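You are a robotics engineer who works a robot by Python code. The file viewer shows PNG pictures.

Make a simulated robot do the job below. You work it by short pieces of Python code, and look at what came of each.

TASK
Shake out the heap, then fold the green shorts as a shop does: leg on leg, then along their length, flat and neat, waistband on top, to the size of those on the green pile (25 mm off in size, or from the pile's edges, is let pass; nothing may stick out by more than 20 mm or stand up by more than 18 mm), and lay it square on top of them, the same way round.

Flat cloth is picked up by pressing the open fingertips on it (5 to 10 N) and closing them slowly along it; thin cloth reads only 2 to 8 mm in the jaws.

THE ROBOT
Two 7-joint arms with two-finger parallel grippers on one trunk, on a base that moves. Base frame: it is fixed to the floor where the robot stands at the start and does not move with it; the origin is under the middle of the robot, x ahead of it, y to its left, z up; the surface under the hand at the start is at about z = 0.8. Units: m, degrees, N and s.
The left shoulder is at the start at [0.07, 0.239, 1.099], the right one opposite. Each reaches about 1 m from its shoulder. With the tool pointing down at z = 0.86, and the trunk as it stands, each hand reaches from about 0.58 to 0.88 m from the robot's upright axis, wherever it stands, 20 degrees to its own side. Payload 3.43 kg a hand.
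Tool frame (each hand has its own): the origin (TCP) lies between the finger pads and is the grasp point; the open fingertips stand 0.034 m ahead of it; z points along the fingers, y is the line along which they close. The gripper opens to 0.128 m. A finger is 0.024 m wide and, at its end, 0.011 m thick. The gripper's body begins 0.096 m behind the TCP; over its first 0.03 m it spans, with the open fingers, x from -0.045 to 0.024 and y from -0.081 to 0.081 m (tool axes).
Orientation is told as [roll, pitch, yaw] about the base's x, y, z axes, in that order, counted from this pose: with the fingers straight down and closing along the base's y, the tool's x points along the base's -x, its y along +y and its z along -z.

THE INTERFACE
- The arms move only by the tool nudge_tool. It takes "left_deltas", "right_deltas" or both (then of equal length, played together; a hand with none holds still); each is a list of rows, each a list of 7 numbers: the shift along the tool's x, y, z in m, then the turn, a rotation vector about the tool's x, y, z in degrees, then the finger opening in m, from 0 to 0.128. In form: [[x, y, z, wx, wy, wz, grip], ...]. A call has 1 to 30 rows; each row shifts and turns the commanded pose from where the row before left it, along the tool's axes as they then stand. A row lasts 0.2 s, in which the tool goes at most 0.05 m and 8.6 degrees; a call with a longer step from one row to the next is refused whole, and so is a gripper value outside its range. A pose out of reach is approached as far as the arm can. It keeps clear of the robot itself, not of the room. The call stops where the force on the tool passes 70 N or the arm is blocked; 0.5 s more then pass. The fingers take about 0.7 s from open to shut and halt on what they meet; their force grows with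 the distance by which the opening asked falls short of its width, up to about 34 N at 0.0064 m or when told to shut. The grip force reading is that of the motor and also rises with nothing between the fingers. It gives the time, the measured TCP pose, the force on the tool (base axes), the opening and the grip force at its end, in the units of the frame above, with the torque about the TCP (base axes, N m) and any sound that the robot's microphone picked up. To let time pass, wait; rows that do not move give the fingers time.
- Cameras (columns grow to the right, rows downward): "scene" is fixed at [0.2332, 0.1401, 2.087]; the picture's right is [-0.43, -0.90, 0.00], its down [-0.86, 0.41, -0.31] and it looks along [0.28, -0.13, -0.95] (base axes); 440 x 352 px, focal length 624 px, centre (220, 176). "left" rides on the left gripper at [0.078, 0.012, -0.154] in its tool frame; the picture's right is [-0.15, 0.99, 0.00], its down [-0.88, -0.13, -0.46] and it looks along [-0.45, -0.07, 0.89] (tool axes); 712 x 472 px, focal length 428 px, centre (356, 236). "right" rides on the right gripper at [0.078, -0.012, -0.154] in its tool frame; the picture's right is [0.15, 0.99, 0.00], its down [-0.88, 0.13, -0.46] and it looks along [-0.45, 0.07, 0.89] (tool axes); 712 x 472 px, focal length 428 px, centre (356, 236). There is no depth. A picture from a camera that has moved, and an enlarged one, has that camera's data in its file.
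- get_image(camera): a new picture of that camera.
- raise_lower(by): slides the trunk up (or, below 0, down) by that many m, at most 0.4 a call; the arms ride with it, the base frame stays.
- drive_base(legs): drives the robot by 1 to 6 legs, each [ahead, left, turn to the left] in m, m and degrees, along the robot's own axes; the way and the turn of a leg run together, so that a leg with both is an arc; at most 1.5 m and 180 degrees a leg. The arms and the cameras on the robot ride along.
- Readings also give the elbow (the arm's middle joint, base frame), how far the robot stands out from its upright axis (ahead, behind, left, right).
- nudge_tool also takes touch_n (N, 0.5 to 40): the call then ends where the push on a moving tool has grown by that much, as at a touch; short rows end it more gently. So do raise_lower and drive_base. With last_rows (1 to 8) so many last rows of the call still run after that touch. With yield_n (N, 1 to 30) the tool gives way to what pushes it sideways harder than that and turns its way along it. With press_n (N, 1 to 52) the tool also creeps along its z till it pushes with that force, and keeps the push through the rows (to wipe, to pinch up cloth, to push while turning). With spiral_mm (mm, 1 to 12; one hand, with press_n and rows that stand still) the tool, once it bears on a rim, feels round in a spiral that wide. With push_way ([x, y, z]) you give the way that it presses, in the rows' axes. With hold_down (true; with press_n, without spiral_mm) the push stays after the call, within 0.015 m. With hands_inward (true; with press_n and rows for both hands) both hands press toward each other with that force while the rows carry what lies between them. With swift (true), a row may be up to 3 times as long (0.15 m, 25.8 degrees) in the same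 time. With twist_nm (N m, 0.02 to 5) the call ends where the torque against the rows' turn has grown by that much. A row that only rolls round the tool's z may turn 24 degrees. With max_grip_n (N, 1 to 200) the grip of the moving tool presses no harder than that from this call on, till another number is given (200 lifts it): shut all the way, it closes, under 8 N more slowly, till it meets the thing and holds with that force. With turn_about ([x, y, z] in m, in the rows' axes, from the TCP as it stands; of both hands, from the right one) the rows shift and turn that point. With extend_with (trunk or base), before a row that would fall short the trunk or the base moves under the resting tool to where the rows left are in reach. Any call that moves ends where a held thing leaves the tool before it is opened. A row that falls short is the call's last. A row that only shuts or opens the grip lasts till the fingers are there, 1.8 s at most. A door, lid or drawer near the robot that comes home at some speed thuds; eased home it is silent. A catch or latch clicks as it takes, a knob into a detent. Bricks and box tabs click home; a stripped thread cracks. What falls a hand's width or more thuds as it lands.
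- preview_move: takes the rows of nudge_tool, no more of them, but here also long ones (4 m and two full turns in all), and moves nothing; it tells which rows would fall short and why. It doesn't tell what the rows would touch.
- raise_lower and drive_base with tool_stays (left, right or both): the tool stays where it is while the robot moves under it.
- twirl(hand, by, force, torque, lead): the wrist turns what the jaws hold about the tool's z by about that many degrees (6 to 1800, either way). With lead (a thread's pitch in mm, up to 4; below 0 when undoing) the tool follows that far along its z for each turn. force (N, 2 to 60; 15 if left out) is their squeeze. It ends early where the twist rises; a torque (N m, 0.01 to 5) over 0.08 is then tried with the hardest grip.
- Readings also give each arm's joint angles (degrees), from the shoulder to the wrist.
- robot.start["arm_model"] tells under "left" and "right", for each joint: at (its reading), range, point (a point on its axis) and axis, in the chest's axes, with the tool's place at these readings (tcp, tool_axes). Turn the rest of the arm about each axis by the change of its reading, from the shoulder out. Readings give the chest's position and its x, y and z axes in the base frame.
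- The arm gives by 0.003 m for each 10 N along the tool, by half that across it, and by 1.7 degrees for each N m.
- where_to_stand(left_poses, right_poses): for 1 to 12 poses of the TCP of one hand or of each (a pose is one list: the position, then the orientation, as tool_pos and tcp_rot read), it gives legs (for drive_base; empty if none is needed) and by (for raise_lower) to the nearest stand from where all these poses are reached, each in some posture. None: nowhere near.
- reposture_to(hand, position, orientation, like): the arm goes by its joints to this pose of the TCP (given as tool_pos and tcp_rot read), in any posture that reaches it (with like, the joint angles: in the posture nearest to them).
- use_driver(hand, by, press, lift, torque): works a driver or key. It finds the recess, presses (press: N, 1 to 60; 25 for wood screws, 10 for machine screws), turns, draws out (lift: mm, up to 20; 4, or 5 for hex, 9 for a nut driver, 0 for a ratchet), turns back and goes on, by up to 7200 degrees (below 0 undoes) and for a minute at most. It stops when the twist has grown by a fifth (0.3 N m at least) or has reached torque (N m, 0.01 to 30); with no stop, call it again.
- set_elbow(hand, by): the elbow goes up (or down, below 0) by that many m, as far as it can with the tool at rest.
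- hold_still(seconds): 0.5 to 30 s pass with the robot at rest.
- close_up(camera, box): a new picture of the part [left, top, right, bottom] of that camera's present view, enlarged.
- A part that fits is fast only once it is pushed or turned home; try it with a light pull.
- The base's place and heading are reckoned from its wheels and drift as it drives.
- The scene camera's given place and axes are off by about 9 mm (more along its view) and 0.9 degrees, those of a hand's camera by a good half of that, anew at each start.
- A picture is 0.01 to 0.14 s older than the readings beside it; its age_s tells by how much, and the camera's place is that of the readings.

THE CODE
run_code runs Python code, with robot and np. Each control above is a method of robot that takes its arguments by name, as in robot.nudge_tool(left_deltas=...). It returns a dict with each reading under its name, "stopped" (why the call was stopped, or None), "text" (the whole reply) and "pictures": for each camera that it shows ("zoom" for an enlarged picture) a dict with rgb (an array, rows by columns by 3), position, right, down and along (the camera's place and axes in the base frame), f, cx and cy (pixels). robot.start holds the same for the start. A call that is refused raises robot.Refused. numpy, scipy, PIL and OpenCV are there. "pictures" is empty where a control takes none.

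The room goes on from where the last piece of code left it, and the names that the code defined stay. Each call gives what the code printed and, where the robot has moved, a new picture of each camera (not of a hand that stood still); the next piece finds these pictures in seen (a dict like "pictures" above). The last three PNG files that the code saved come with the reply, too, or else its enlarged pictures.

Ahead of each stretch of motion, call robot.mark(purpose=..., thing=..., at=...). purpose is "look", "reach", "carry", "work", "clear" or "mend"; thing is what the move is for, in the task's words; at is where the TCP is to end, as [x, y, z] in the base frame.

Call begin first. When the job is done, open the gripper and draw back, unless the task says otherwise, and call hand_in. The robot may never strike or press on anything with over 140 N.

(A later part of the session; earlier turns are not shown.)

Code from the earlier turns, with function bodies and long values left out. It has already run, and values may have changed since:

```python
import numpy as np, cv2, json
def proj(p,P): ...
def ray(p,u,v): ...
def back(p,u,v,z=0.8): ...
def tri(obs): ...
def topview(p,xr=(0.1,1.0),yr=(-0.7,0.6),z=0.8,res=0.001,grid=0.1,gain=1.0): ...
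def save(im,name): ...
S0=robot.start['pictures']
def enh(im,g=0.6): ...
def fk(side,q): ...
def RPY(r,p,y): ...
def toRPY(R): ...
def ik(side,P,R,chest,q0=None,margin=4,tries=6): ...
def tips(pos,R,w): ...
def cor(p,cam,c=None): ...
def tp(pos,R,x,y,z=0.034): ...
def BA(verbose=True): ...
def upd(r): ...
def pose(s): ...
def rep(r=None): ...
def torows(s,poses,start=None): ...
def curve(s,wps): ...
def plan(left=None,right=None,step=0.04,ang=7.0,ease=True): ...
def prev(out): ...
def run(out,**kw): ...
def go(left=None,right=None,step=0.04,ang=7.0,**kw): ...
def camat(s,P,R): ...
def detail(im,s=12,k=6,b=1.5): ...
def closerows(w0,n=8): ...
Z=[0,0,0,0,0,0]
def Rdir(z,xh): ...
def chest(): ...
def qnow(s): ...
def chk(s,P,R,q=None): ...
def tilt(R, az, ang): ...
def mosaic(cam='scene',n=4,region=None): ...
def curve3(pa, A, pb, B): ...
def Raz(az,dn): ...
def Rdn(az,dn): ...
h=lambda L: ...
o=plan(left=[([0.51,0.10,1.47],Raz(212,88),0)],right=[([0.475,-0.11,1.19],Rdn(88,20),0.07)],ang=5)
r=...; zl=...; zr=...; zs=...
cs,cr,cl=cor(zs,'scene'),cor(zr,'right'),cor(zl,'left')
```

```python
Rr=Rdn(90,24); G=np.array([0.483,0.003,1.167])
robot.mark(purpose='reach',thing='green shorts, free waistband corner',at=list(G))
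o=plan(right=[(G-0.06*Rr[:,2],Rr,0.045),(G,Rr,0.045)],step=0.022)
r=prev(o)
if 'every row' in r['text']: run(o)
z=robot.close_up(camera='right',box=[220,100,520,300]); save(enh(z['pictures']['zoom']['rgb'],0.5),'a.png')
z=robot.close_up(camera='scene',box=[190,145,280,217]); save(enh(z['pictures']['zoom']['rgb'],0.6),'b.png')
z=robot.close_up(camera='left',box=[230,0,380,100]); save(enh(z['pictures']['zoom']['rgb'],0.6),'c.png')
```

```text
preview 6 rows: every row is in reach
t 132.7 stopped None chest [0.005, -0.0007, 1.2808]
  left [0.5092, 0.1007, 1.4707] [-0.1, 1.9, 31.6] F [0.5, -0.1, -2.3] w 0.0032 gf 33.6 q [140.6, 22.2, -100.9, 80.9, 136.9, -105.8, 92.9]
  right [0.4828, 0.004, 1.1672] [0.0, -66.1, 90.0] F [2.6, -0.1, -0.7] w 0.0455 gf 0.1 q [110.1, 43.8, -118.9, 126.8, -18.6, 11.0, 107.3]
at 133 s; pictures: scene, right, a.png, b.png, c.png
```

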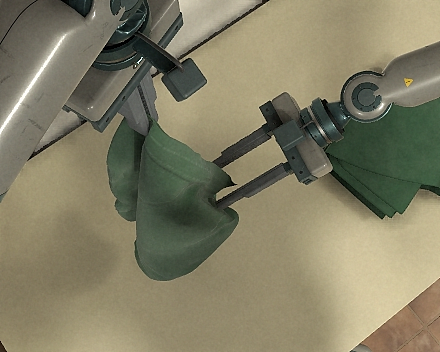

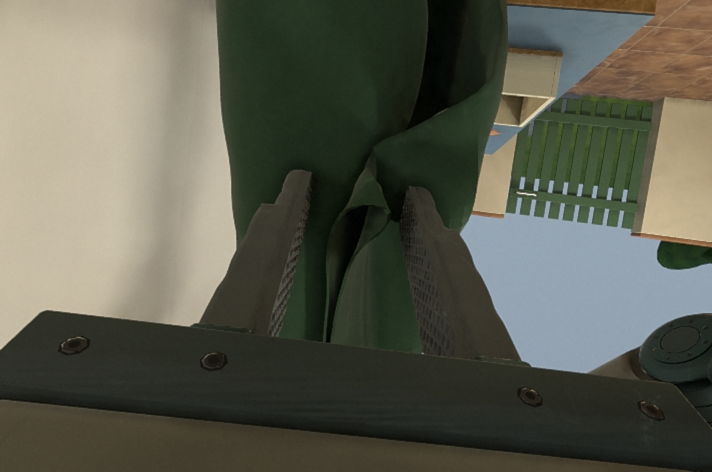

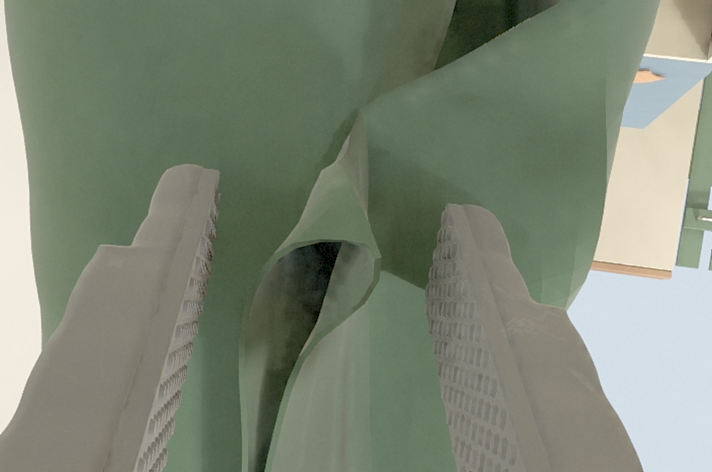

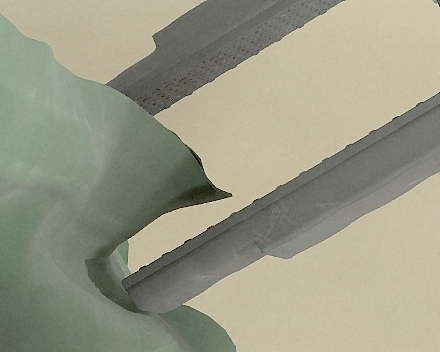

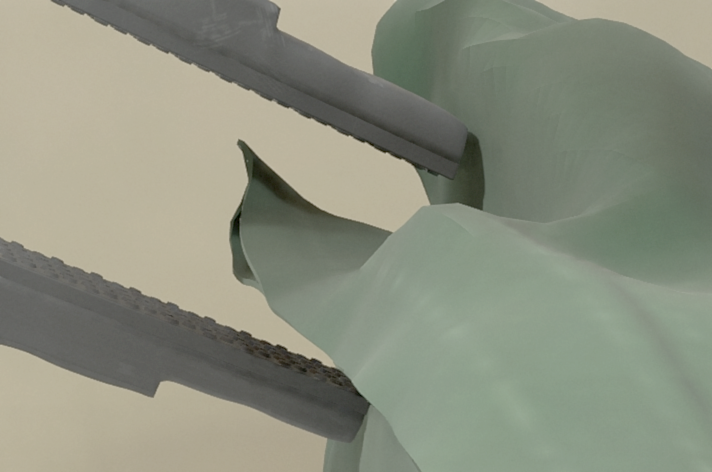

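```python
r=run({'right':[Z+[0.02],Z+[0.0],Z+[0.0],Z+[0.0]]})
if r['right_gripper_force']>25 and r['right_grip_width']>0.0005:
    robot.mark(purpose='work',thing='green shorts, spread the waistband',at=[0.535,-0.10,1.38])
    o=plan(left=[([0.505,0.15,1.45],Raz(-125,86),0),([0.49,0.20,1.41],Raz(-105,85),0),([0.48,0.23,1.38],Raz(-95,85),0)],
       right=[([0.50,-0.035,1.23],Rdn(93,45),0),([0.52,-0.08,1.31],Rdn(97,68),0),([0.535,-0.10,1.38],Rdn(100,85),0)],step=0.03)
    r=prev(o)
    if 'every row' in r['text']: run(o)
```

```text
t 135.4 stopped None chest [0.0051, -0.0006, 1.2808]
  left [0.5095, 0.1009, 1.4706] [-0.1, 1.9, 31.6] F [0.6, 0.5, -2.6] w 0.0032 gf 34.4 q [140.6, 22.2, -100.9, 80.9, 136.9, -105.8, 92.9]
  right [0.4835, 0.0039, 1.1673] [0.4, -66.2, 89.7] F [2.5, 0.2, -1.0] w 0.0032 gf 34.4 q [110.0, 43.8, -118.8, 126.7, -18.5, 11.1, 107.3]
preview 10 rows: every row is in reach
t 138.5 stopped None chest [0.0048, 0.0004, 1.2801]
  left [0.4794, 0.2307, 1.38] [0.2, 5.1, 85.2] F [1.3, -0.9, -1.6] w 0.0032 gf 33.8 q [148.4, 42.0, -117.5, 104.0, 136.3, -92.1, 139.1]
  right [0.5337, -0.0992, 1.3794] [-0.1, -4.8, 99.8] F [-0.5, 1.3, -1.4] w 0.0032 gf 33.4 q [147.1, 21.7, -123.4, 91.8, -35.5, 82.9, 131.9]
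at 138 s; pictures: scene, right, left
```

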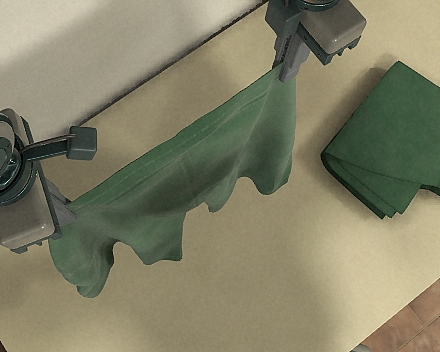

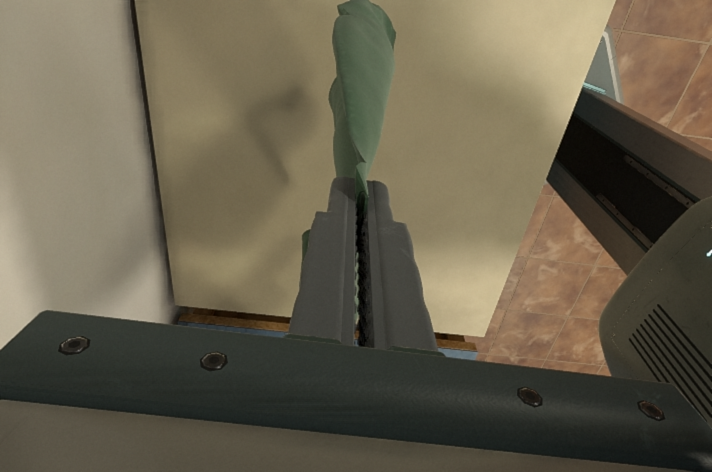

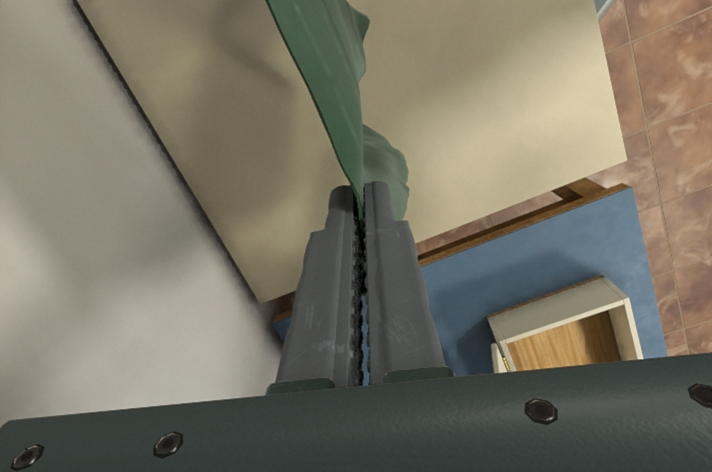

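```python
def scan(s,l,z,R,cz,fs=np.arange(0.24,0.92,0.04)):
    q=qnow(s); out=''
    for f in fs:
        e,q2=ik(s,np.array([f,l,z]),R,np.array([0.005,0,cz]),q0=q,tries=2); out+='%.2f '%f if e<0.1 else '  -  '
    print(s[0],'l',l,'z',z,'cz',cz,out)
for cz in(1.28,1.38):
    scan('left',0.165,1.28,tilt(RPY(0,0,90),0,25),cz); scan('right',-0.165,1.28,tilt(RPY(0,0,90),0,25),cz)
    scan('left',0.165,0.85,RPY(0,0,90),cz); scan('right',-0.165,0.85,RPY(0,0,90),cz)
    scan('left',0.165,0.85,tilt(RPY(0,0,90),0,20),cz)
    scan('left',0.0,0.835,RPY(0,0,0),cz); scan('left',0.0,0.835,tilt(RPY(0,0,0),0,20),cz); scan('left',-0.15,0.835,RPY(0,0,0),cz)
for nm,p in(('l',seen['left']),('r',seen['right'])):
    c=cor(p,'left' if nm=='l' else 'right')
    for q in([(626,160),(262,303),(582,0),(72,0)] if nm=='l' else [(484,335),(175,304),(614,0),(133,0)]):
        P=back(c,*q,z=0.802); print(nm,np.round(P[:2],3),'u,v',round(.98*P[0]+.2*P[1],3),round(-.2*P[0]+.98*P[1],3))
```

```text
l l 0.165 z 1.28 cz 1.28   -    -    -    -    -    -  0.48 0.52 0.56 0.60 0.64 0.68 0.72 0.76 0.80 0.84 0.88 
r l -0.165 z 1.28 cz 1.28   -    -    -    -    -    -  0.48 0.52 0.56 0.60 0.64 0.68 0.72 0.76 0.80 0.84 0.88 
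l l 0.165 z 0.85 cz 1.28   -    -    -    -  0.40 0.44 0.48 0.52 0.56 0.60 0.64 0.68 0.72 0.76 0.80   -    -  
r l -0.165 z 0.85 cz 1.28   -    -    -    -  0.40 0.44 0.48 0.52 0.56 0.60 0.64 0.68 0.72 0.76 0.80   -    -  
l l 0.165 z 0.85 cz 1.28   -    -    -    -  0.40 0.44 0.48 0.52 0.56 0.60 0.64 0.68 0.72 0.76 0.80 0.84 0.88 
l l 0.0 z 0.835 cz 1.28 0.24 0.28 0.32 0.36 0.40 0.44 0.48 0.52 0.56 0.60 0.64 0.68 0.72 0.76   -    -    -  
l l 0.0 z 0.835 cz 1.28 0.24 0.28 0.32 0.36 0.40 0.44 0.48 0.52 0.56 0.60 0.64 0.68 0.72 0.76 0.80 0.84   -  
l l -0.15 z 0.835 cz 1.28 0.24 0.28 0.32 0.36 0.40 0.44 0.48 0.52 0.56 0.60 0.64 0.68   -    -    -    -    -  
l l 0.165 z 1.28 cz 1.38   -    -    -    -    -    -    -    -    -  0.60 0.64 0.68 0.72 0.76 0.80 0.84 0.88 
r l -0.165 z 1.28 cz 1.38   -    -    -    -    -    -    -    -    -    -  0.64 0.68 0.72 0.76 0.80 0.84 0.88 
l l 0.165 z 0.85 cz 1.38 0.24 0.28 0.32 0.36 0.40 0.44 0.48 0.52 0.56 0.60 0.64 0.68 0.72 0.76   -    -    -  
r l -0.165 z 0.85 cz 1.38 0.24 0.28 0.32 0.36 0.40 0.44 0.48 0.52 0.56 0.60 0.64 0.68 0.72 0.76   -    -    -  
l l 0.165 z 0.85 cz 1.38   -  0.28 0.32 0.36 0.40 0.44 0.48 0.52 0.56 0.60 0.64 0.68 0.72 0.76 0.80 0.84   -  
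l l 0.0 z 0.835 cz 1.38 0.24 0.28 0.32 0.36 0.40 0.44 0.48 0.52 0.56 0.60 0.64 0.68 0.72   -    -    -    -  
l l 0.0 z 0.835 cz 1.38 0.24 0.28 0.32 0.36 0.40 0.44 0.48 0.52 0.56 0.60 0.64 0.68 0.72 0.76 0.80   -    -  
l l -0.15 z 0.835 cz 1.38 0.24 0.28 0.32 0.36 0.40 0.44 0.48 0.52 0.56 0.60 0.64   -    -    -    -    -    -  
l [0.057 0.419] u,v 0.139 0.399
l [0.752 0.554] u,v 0.848 0.392
l [0.122 0.156] u,v 0.151 0.128
l [ 0.875 -0.017] u,v 0.854 -0.191
r [0.058 0.413] u,v 0.139 0.393
r [0.758 0.556] u,v 0.854 0.394
r [ 0.197 -0.267] u,v 0.139 -0.301
r [ 0.88  -0.039] u,v 0.854 -0.214
at 138 s; pictures: none, as the robot has not moved
```

```python
robot.mark(purpose='work',thing='green shorts, shake out',at=[0.48,0.23,1.42])
r=upd(robot.raise_lower(by=0.07)); rep()
def rel(s,ds,g=0.0):
    p,R=pose(s); out=[]
    for d in ds: p=p+np.array(d); out.append((p,R,g))
    return torows(s,out)
e=np.array([0.986,0.166,0]); up=np.array([0,0,1.]); O=np.zeros(3)
ds=[-0.08*up-0.02*e,O, 0.09*up+0.04*e,O, -0.12*up-0.04*e,O, 0.12*up+0.04*e,O, -0.12*up-0.04*e,O, 0.05*up+0.02*e,O]
o={'left':rel('left',ds),'right':rel('right',ds)}
r=prev(o)
if 'every row' in r['text']:
    run(o,swift=True); r=upd(robot.hold_still(seconds=1.5))
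```

```text
t 140.1 stopped None chest [0.005, 0.0008, 1.3503]
  left [0.4798, 0.2307, 1.449] [0.2, 5.2, 85.4] F [0.7, -1.0, -1.0] w 0.0032 gf 34.0 q [148.9, 41.8, -118.4, 104.1, 136.6, -91.5, 138.8]
  right [0.5344, -0.0984, 1.4494] [-0.1, -4.8, 99.8] F [-0.3, 0.7, -1.7] w 0.0032 gf 33.8 q [147.0, 21.7, -123.4, 91.8, -35.5, 82.9, 131.9]
preview 12 rows: every row is in reach
t 143.3 stopped None chest [0.0051, 0.0009, 1.3505]
  left [0.4795, 0.2313, 1.3903] [0.2, 5.0, 85.2] F [0.3, -0.8, -1.9] w 0.0032 gf 33.0 q [146.0, 43.9, -120.5, 111.3, 132.3, -85.0, 141.2]
  right [0.5342, -0.0981, 1.3896] [-0.1, -4.8, 99.9] F [-0.5, 1.9, -1.3] w 0.0032 gf 33.6 q [144.3, 22.8, -125.2, 99.0, -38.9, 75.1, 134.5]
at 145 s; pictures: scene, right, left
```

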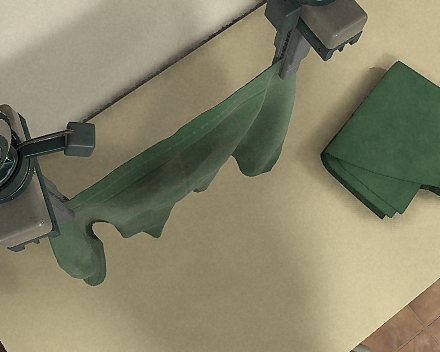

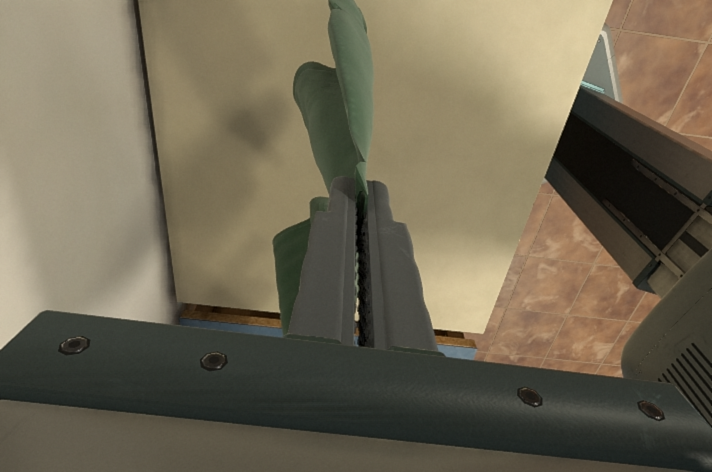

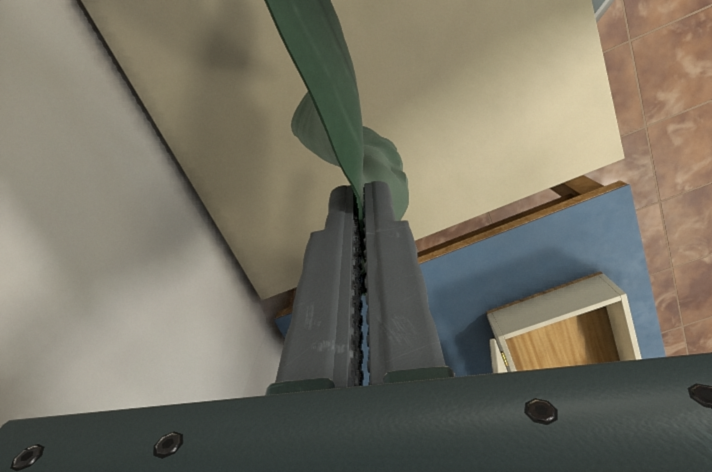

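```python
def EN(phi): a=np.radians(phi); return np.array([np.cos(a),np.sin(a),0]),np.array([-np.sin(a),np.cos(a),0])
phi=15; e,n=EN(phi); Wc=np.array([0.275,0.025,0])
RL0=Raz(-88,86); RR0=Rdn(103,86)
def pair(s,z,tl,half=0.165,g=0):
    c=Wc+s*e+z*up; A=tilt(RL0,phi,tl);B=tilt(RR0,phi,tl)
    return (c+half*n-0.034*A[:,2],A,g),(c-half*n-0.034*B[:,2],B,g)
W=[pair(0.40,1.32,15),pair(0.485,1.255,25),pair(0.44,1.19,25),pair(0.25,1.0,25),pair(0.12,0.885,18),pair(0.035,0.822,8)]
o=plan(left=[w[0] for w in W],right=[w[1] for w in W],step=0.042)
r=prev(o)
for w in W: chk('left',np.round(w[0][0],3),w[0][1]); chk('right',np.round(w[1][0],3),w[1][1])
```

```text
preview 23 rows: left hand would fall short: row 16, 17, 18, 19, 20 (row 16: joint 4, 7 at its end (1 is at the shoulder); short by 0.007 m and 0.0 degrees; the last pose is in reach with the trunk moved by 0.05 m; with extend_with the robot looks for a place from which the rows are in reach)
left [0.61  0.288 1.353] err 0.00 [ 138.   44. -124.  102.  112.  -77.  140.] elbow [0.3  0.52 1.58] wrist [0.55 0.29 1.58]
right [ 0.696 -0.035  1.353] err 0.00 [ 132.   12. -127.   78.  -49.   64.  126.] elbow [ 0.4  -0.3   1.62] wrist [ 0.64 -0.07  1.58]
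left [0.687 0.309 1.286] err 0.00 [ 130.   43. -127.  100.   96.  -65.  143.] elbow [0.33 0.52 1.55] wrist [0.59 0.3  1.5 ]
right [ 0.773 -0.015  1.286] err 0.00 [ 124.    9. -130.   74.  -58.   50.  128.] elbow [ 0.44 -0.28  1.57] wrist [ 0.68 -0.06  1.5 ]
left [0.643 0.297 1.221] err 0.00 [ 125.   47. -126.  112.   85.  -64.  155.] elbow [0.33 0.54 1.52] wrist [0.55 0.29 1.44]
right [ 0.729 -0.027  1.221] err 0.00 [ 124.   12. -133.   88.  -69.   41.  141.] elbow [ 0.43 -0.3   1.57] wrist [ 0.64 -0.07  1.43]
left [0.46  0.248 1.031] err 2.01 [  52.   52.  -67.  140.   47. -100.  168.] elbow [0.3  0.56 1.19] wrist [0.39 0.24 1.24]
right [ 0.546 -0.076  1.031] err 0.00 [  73.   35.  -88.  126. -129.   82.  168.] elbow [ 0.42 -0.45  1.24] wrist [ 0.45 -0.12  1.24]
left [0.338 0.215 0.917] err 4.28 [  26.   46.  -67.  140.   28. -100.  168.] elbow [0.22 0.53 1.07] wrist [0.31 0.21 1.12]
right [ 0.424 -0.108  0.917] err 0.00 [  50.   39.  -86.  134. -144.   88.  168.] elbow [ 0.34 -0.48  1.13] wrist [ 0.36 -0.14  1.14]
left [0.261 0.195 0.856] err 2.49 [ 13.  45. -67. 140.  24. -97. 168.] elbow [0.16 0.52 1.04] wrist [0.25 0.2  1.07]
right [ 0.347 -0.129  0.856] err 0.00 [  42.   40.  -88.  134. -144.   87.  168.] elbow [ 0.3  -0.49  1.1 ] wrist [ 0.32 -0.15  1.09]
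at 148 s; pictures: scene
```

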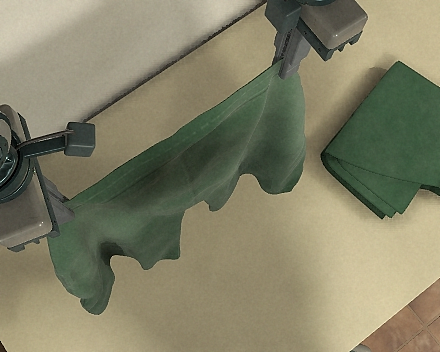

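```python
def pair(s,z,tl,half=0.165,g=0,dy=0):
    c=Wc+s*e+z*up; A=tilt(Raz(-88+dy,86),phi,tl);B=tilt(Rdn(103+dy/2,86),phi,tl)
    return (c+half*n-0.034*A[:,2],A,g),(c-half*n-0.034*B[:,2],B,g)
for wx in(0.275,0.29,0.305):
    Wc=np.array([wx,0.025,0]); d=wx-0.275
    W=[pair(0.40,1.32,12),pair(0.485-d,1.255,20),pair(0.44-d,1.19,18),pair(0.25,1.0,5,dy=-6),pair(0.12,0.885,2,dy=-8),pair(0.035,0.822,2,dy=-8)]
    o=plan(left=[w[0] for w in W],right=[w[1] for w in W],step=0.042)
    r=prev(o)
    if 'every row' in r['text']: break
print(Wc)
```

```text
preview 23 rows: every row is in reach
[0.275 0.025 0.   ]
at 151 s; pictures: scene
```

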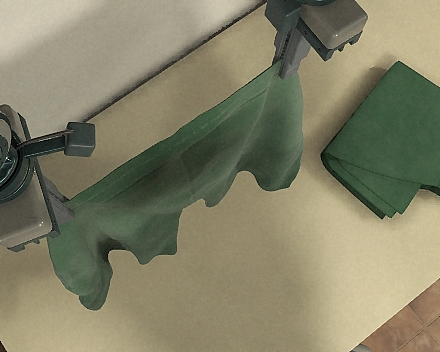

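```python
robot.mark(purpose='work',thing='green shorts, lay them out flat',at=list(np.round(W[-1][0][0],3)))
r=run(o)
```

```text
t 156.7 stopped None chest [0.0036, 0.0004, 1.3495]
  left [0.265, 0.1942, 0.8566] [-2.0, 3.5, 84.1] F [1.7, -1.0, -0.1] w 0.0032 gf 33.4 q [31.5, 49.9, -84.7, 142.8, 33.9, -90.5, 172.9]
  right [0.3502, -0.1298, 0.8568] [-2.1, -4.5, 99.1] F [-0.2, 1.9, 0.1] w 0.0032 gf 33.6 q [42.8, 39.4, -85.4, 131.3, -135.7, 89.0, 169.7]
at 157 s; pictures: scene, right, left
```

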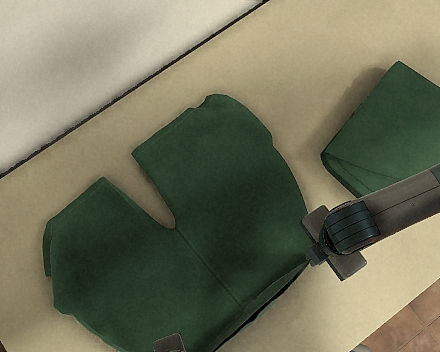

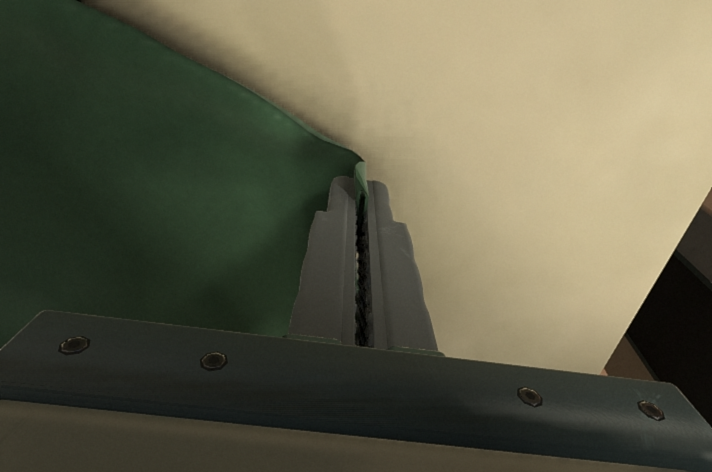

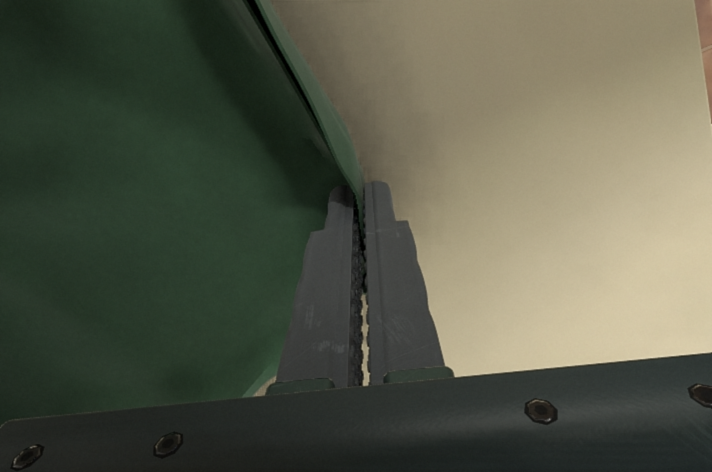

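```python
ms13=mosaic('scene',5,region=[0,71,350,352]); cs=cor(ms13,'scene')
save(detail(topview(cs,xr=(0.22,0.85),yr=(-0.3,0.5),z=0.807,res=0.0006,grid=0.05),k=2),'a.png')
save(detail(ms13['rgb'][420:1000,800:1500],k=2),'b.png'); save(detail(ms13['rgb'][850:1700,170:700],k=2),'c.png')
```

```text
at 157 s; pictures: a.png, b.png, c.png
```

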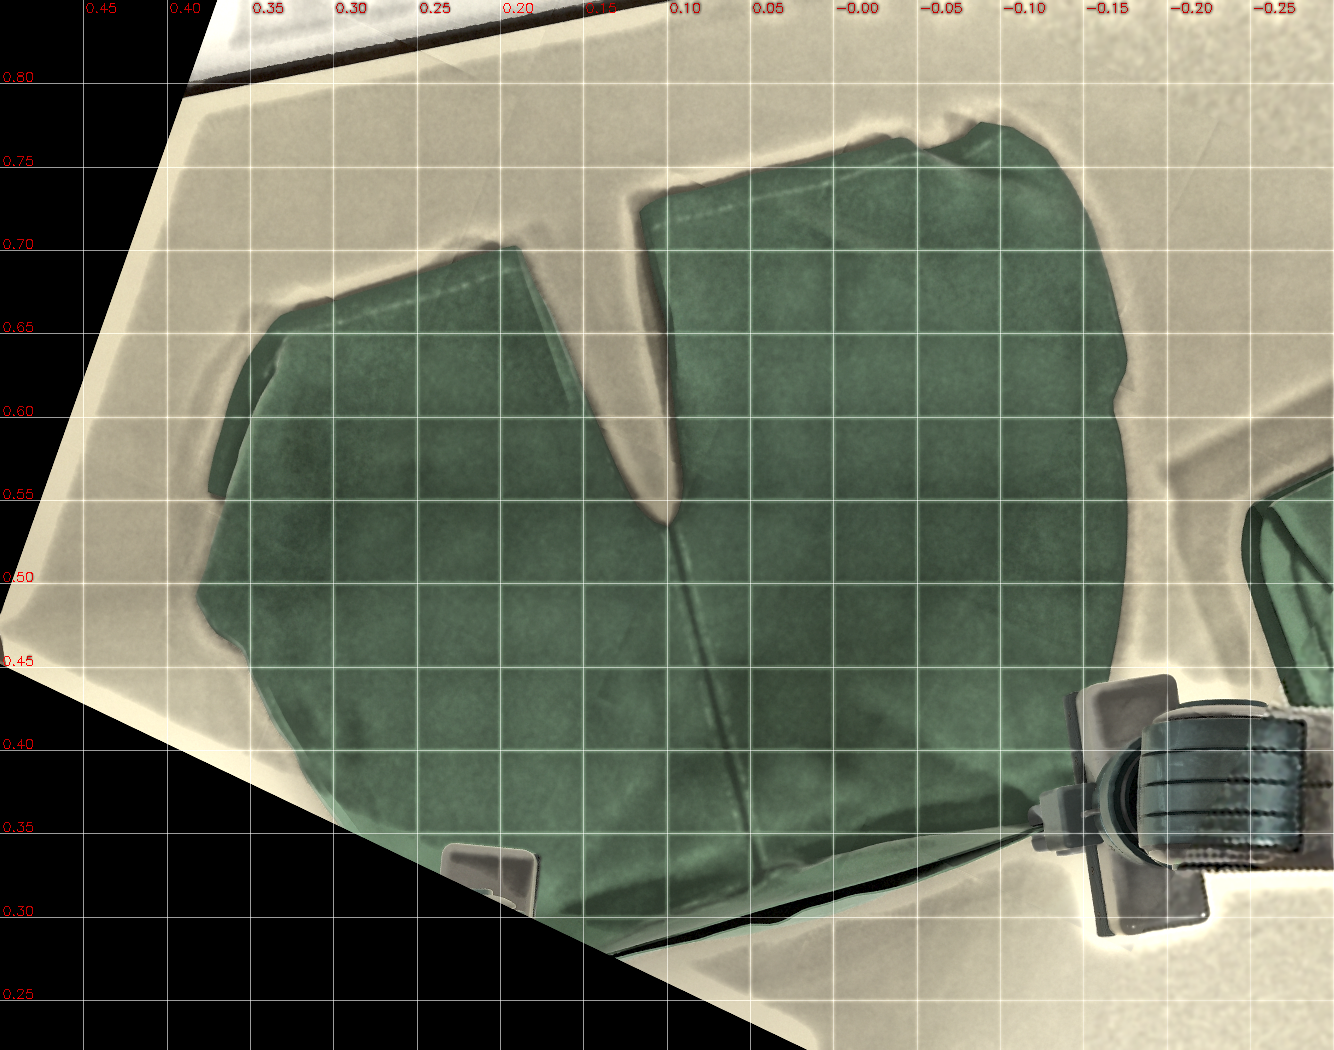

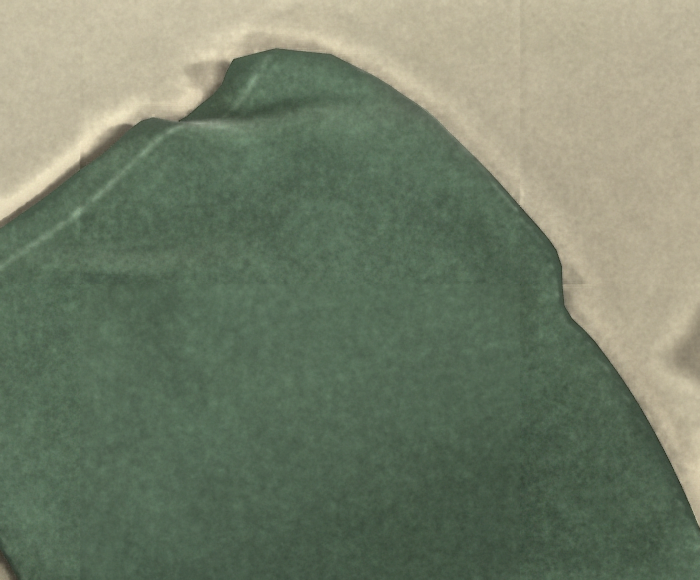

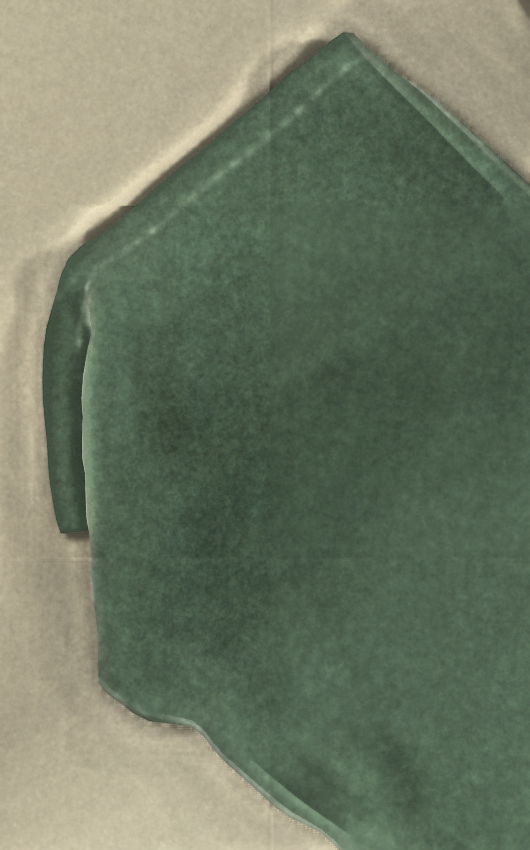

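```python
robot.mark(purpose='clear',thing='green shorts, left waistband corner',at=[0.27,0.2,0.93])
run({'left':[Z+[0.09]]})
robot.mark(purpose='reach',thing='green shorts, tucked left hem corner',at=[0.55,0.40,0.98])
o=plan(left=[([0.275,0.20,0.93],RPY(0,0,75),0.09),([0.40,0.30,1.0],RPY(0,0,30),0.10),([0.55,0.40,0.98],RPY(0,0,-15),0.11)],ang=8)
r=prev(o)
if 'every row' in r['text']:
    run(o); ml14=mosaic('left',3,region=[100,0,470,310]); save(detail(ml14['rgb'][:1000,300:1600],k=1.5),'a.png')
```

```text
t 158.6 stopped None chest [0.0035, 0.0004, 1.3495]
  left [0.2657, 0.1924, 0.8557] [-1.9, 3.6, 83.9] F [-0.1, 1.0, -0.5] w 0.0905 gf 0.0 q [31.5, 49.6, -84.6, 142.5, 34.1, -90.5, 172.7]
  right [0.3502, -0.13, 0.8568] [-2.1, -4.4, 99.1] F [0.5, 0.7, 0.0] w 0.0032 gf 33.9 q [42.8, 39.4, -85.4, 131.3, -135.7, 89.0, 169.7]
preview 14 rows: left hand would fall short: row 1, 2, 3, 4 (row 1: joint 4, 7 at its end (1 is at the shoulder); short by 0.014 m and 1.0 degrees; another posture of the arm reaches the last pose; with extend_with the robot looks for a place from which the rows are in reach)
at 159 s; pictures: scene, left
```

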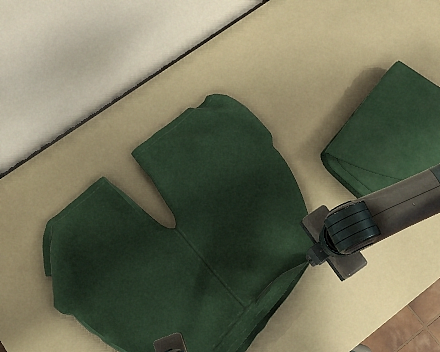

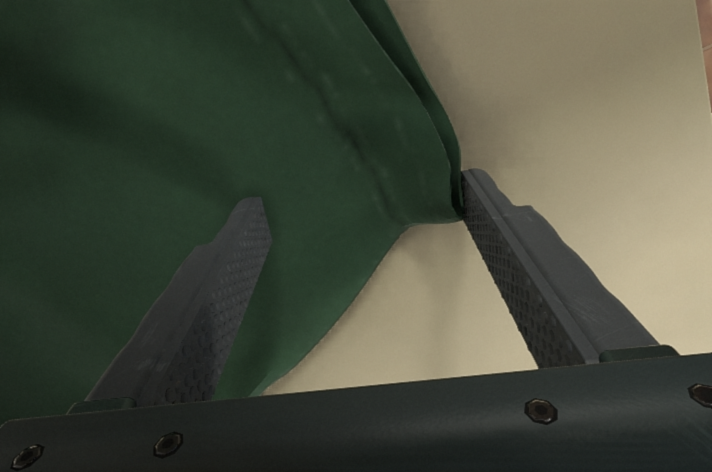

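```python
o=plan(left=[([0.268,0.20,0.857],RPY(0,2,82),0.125),([0.315,0.225,0.90],RPY(0,0,72),0.125),([0.43,0.31,0.975],RPY(0,0,30),0.12),([0.55,0.40,0.98],RPY(0,0,-15),0.11)],ang=8)
o['left']=[Z+[0.125]]+o['left']
r=prev(o)
if 'every row' in r['text']:
    run(o); ml14=mosaic('left',3,region=[100,0,470,310]); save(detail(ml14['rgb'][:1000,300:1600],k=1.5),'a.png')
```

```text
preview 15 rows: every row is in reach
t 162.6 stopped None chest [0.0044, 0.0011, 1.3502]
  left [0.5501, 0.3999, 0.98] [0.1, 0.0, -15.1] F [-0.1, 0.4, -0.6] w 0.1095 gf 0.1 q [63.3, 61.9, -74.9, 105.7, 75.6, -85.0, 27.7]
  right [0.3501, -0.1295, 0.8569] [-2.1, -4.4, 99.1] F [0.5, 0.9, 0.0] w 0.0032 gf 34.0 q [42.8, 39.5, -85.5, 131.3, -135.8, 89.0, 169.7]
at 163 s; pictures: scene, left, a.png
```

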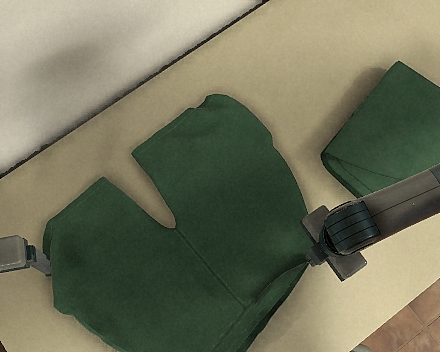

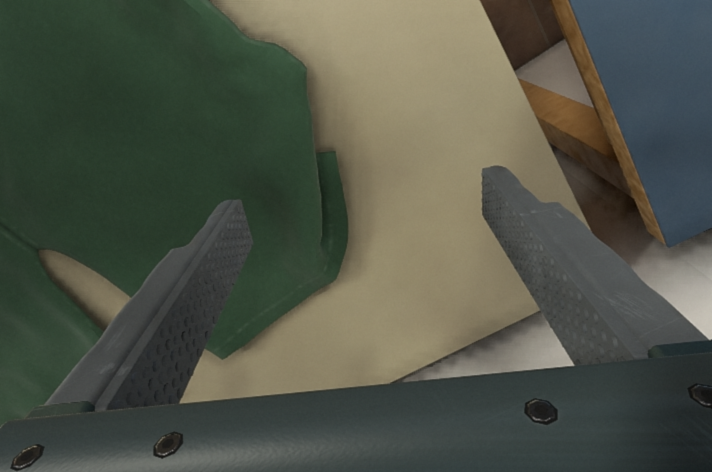

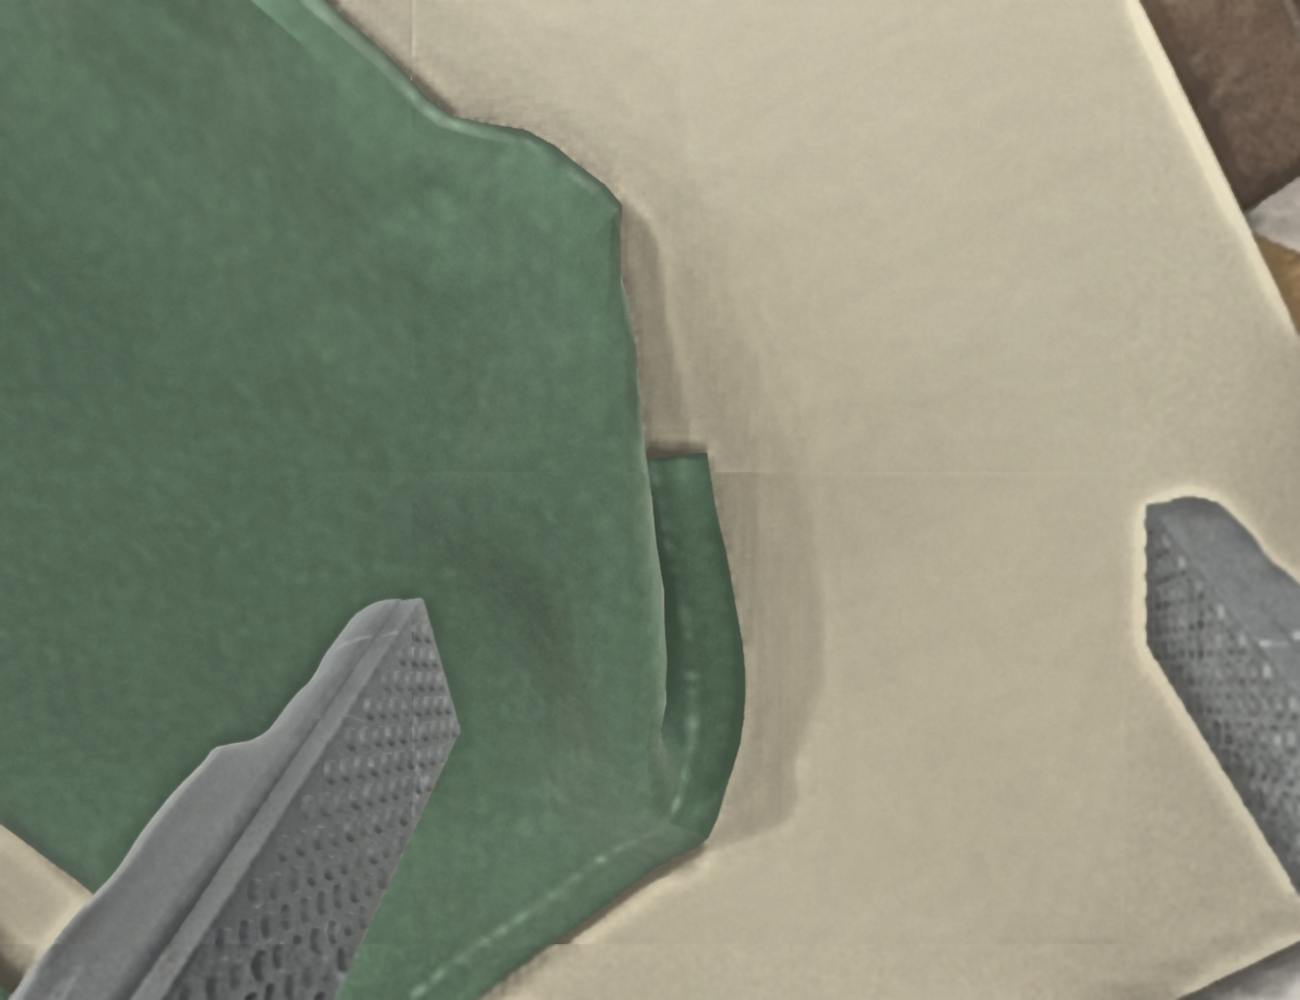

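```python
cs=cor(ms13,'scene'); cl=cor(ml14,'left'); pl14=cor(seen['left'],'left')
print('corner',tri([(cl,1006,454),(cs,232,1383)]))
print('fold end',tri([(cl,921,206),(cs,268,1530)]))
print('inner hem',tri([(pl14,223,359),(cs,516,883)]))
print('crotch',tri([(pl14,38,250),(cs,175*5,229.5*5)]))
for q in[(1006,454),(1020,530),(1043,660),(1040,740),(1008,838),(948,458),(962,590),(965,720)]: print(q,np.round(back(cl,*q,z=0.806)[:2],3))
save(enh(topview(cl,xr=(0.44,0.72),yr=(0.26,0.5),z=0.806,res=0.0003,grid=0.02),0.6),'a.png')
```

```text
corner (array([0.5562975 , 0.37614978, 0.80025121]), [array([0.3, 0.7]), array([0.2, 0.5])])
fold end (array([0.4931734 , 0.38317126, 0.80609156]), [array([0., 3.]), array([-0.1,  1.7])])
inner hem (array([0.70018982, 0.18993764, 0.80989419]), [array([0.5, 0.5]), array([1.1, 1.1])])
crotch (array([0.53301816, 0.09957817, 0.80041663]), [array([-0.2, -0.3]), array([-0.2, -0.6])])
(1006, 454) [0.555 0.377]
(1020, 530) [0.575 0.372]
(1043, 660) [0.612 0.362]
(1040, 740) [0.635 0.351]
(1008, 838) [0.661 0.329]
(948, 458) [0.55  0.363]
(962, 590) [0.584 0.351]
(965, 720) [0.62  0.334]
at 163 s; pictures: a.png
```

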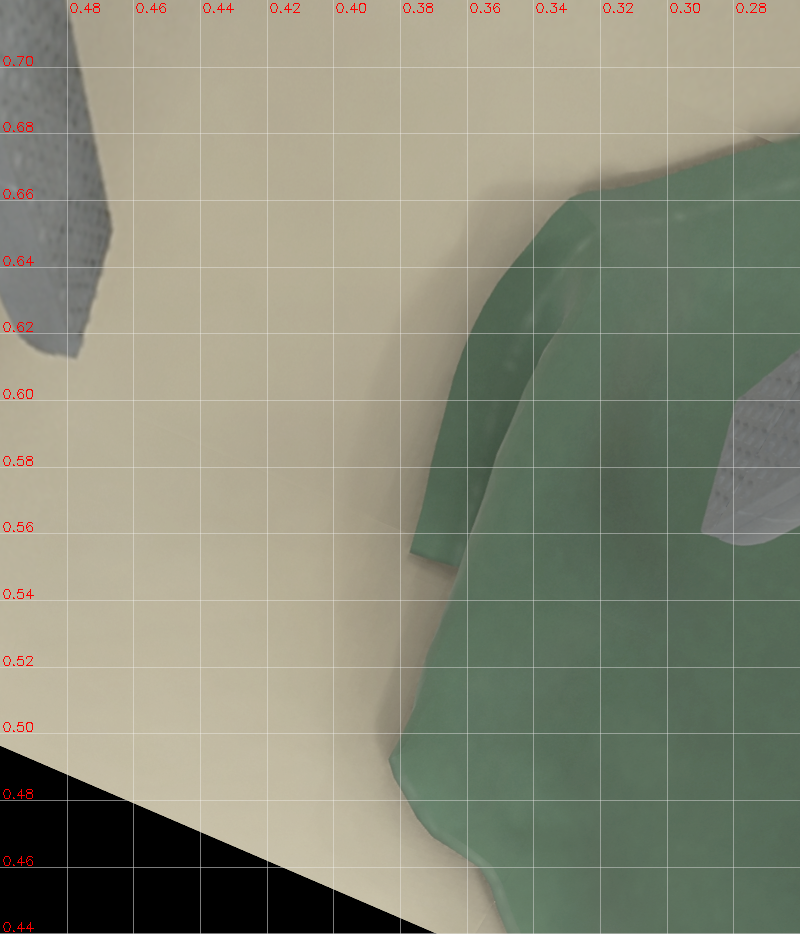

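```python
robot.mark(purpose='reach',thing='green shorts, tucked left hem corner',at=[0.574,0.368,0.838])
R1=RPY(0,0,-15)
go(left=[([0.572,0.382,0.90],R1,0.02),([0.574,0.371,0.85],R1,0.0)],step=0.035)
r=go(left=[([0.574,0.368,0.842],R1,0.0),([0.574,0.368,0.826],R1,0.0)],step=0.004,touch_n=3)
z=robot.close_up(camera='left',box=[220,80,520,280]); save(enh(z['pictures']['zoom']['rgb'],0.5),'a.png')
```

```text
t 164.5 stopped None chest [0.0047, 0.0009, 1.3509]
  left [0.5742, 0.3709, 0.8503] [-0.1, -0.1, -15.1] F [0.7, -0.1, -0.5] w 0.0 gf 26.8 q [55.2, 52.4, -79.1, 92.5, 67.8, -73.9, 26.1]
  right [0.3502, -0.1297, 0.8568] [-2.1, -4.4, 99.1] F [0.4, 0.7, -0.2] w 0.0032 gf 34.3 q [42.7, 39.5, -85.5, 131.2, -135.9, 88.9, 169.7]
t 166.2 stopped stopped in row 6 (left hand): the force on the tool changed by as much as was asked; the commanded pose now lies on the row's line, as far along as the tool got chest [0.0045, 0.0009, 1.3509]
  left [0.5747, 0.3672, 0.8372] [-0.1, -0.2, -15.2] F [-0.2, 0.1, 1.0] w 0.0 gf 26.2 q [54.2, 51.4, -79.2, 91.2, 67.0, -72.9, 26.0]
  right [0.3502, -0.1297, 0.8567] [-2.1, -4.4, 99.1] F [0.2, 0.9, 0.0] w 0.0032 gf 34.0 q [42.7, 39.4, -85.5, 131.2, -135.9, 88.9, 169.7]
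at 166 s; pictures: scene, left, a.png
```

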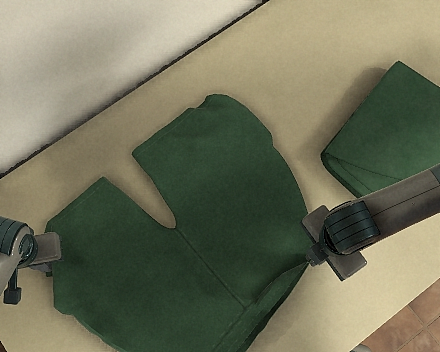

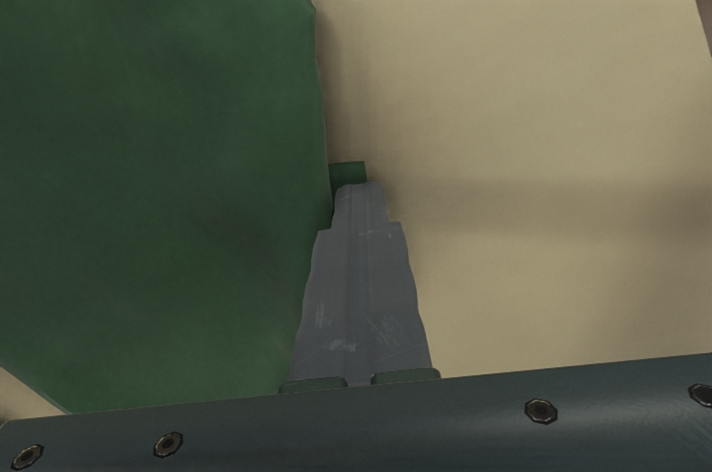

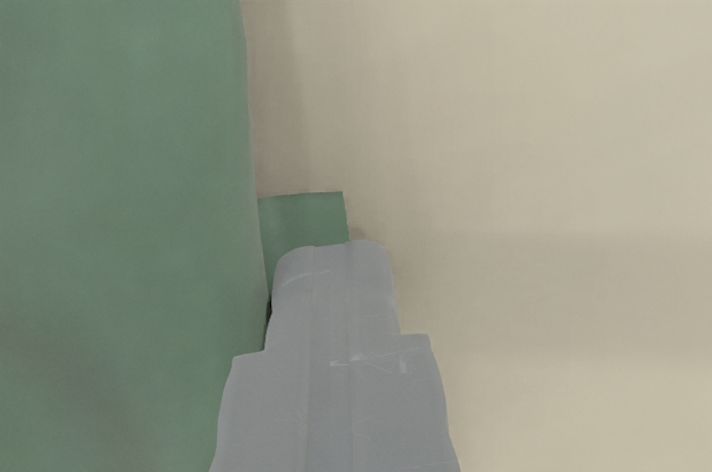

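```python
robot.mark(purpose='work',thing='green shorts, smooth out the left hem corner',at=[0.63,0.421,0.837])
zz=pose('left')[0][2]
o=plan(left=[([0.583,0.388,zz],RPY(0,0,-28),0),([0.604,0.409,zz],RPY(0,0,-48),0),([0.630,0.421,zz],RPY(0,0,-68),0)],step=0.009,ang=6)
o['left']=[Z+[0.0]]*2+o['left']
r=run(o,press_n=5)
```

```text
t 169.1 stopped None chest [0.0043, 0.0005, 1.3509]
  left [0.6283, 0.4211, 0.8369] [-0.4, 0.6, -67.5] F [-1.4, -0.7, 4.3] w 0.0 gf 26.7 q [58.9, 48.7, -81.6, 75.5, 73.4, -71.0, -39.2]
  right [0.3501, -0.1299, 0.8568] [-2.1, -4.4, 99.1] F [0.1, 1.0, -0.5] w 0.0032 gf 33.8 q [42.7, 39.4, -85.5, 131.2, -135.9, 88.9, 169.7]
at 169 s; pictures: scene, left
```

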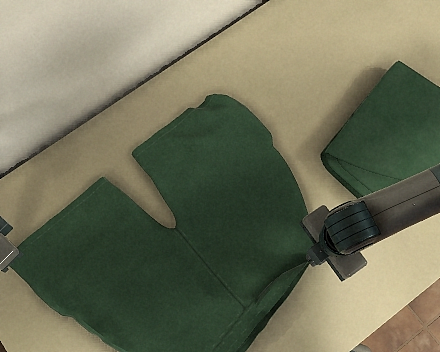

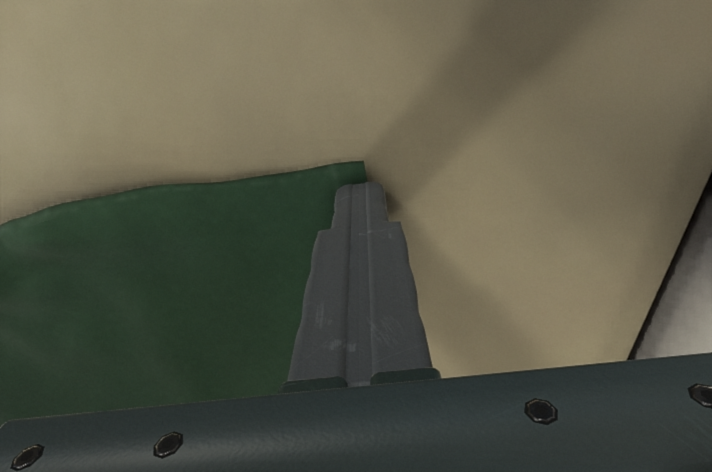

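```python
robot.mark(purpose='reach',thing='green shorts, tucked right hem corner',at=[0.72,-0.10,0.96])
R2=tilt(RPY(0,0,-50),-25,18)
o=plan(left=[([0.627,0.418,0.89],RPY(0,0,-67),0.02),([0.65,0.25,0.97],tilt(RPY(0,0,-60),-25,6),0.08),([0.72,-0.10,0.96],R2,0.11)],step=0.042)
r=prev(o)
if 'every row' in r['text']:
    run(o); ml15=mosaic('left',3,region=[100,0,620,310]); save(detail(ml15['rgb'][:1000,300:1900],k=2),'a.png')
    ms15=mosaic('scene',4,region=[0,71,330,352]); cs=cor(ms15,'scene')
    save(detail(topview(cs,xr=(0.22,0.85),yr=(-0.3,0.5),z=0.805,res=0.0006,grid=0.05),k=2),'b.png')
```

```text
preview 16 rows: every row is in reach
t 173.6 stopped None chest [0.0055, -0.0013, 1.3504]
  left [0.7182, -0.1001, 0.9587] [8.3, -16.2, -51.6] F [-0.9, 1.7, -1.9] w 0.1085 gf 0.0 q [68.1, 1.7, -79.2, 67.6, 54.0, -76.5, 14.7]
  right [0.3502, -0.131, 0.8566] [-2.1, -4.5, 99.1] F [0.4, 0.7, -0.4] w 0.0032 gf 34.1 q [42.7, 39.4, -85.5, 131.4, -135.9, 89.0, 169.8]
at 174 s; pictures: scene, left, a.png, b.png
```

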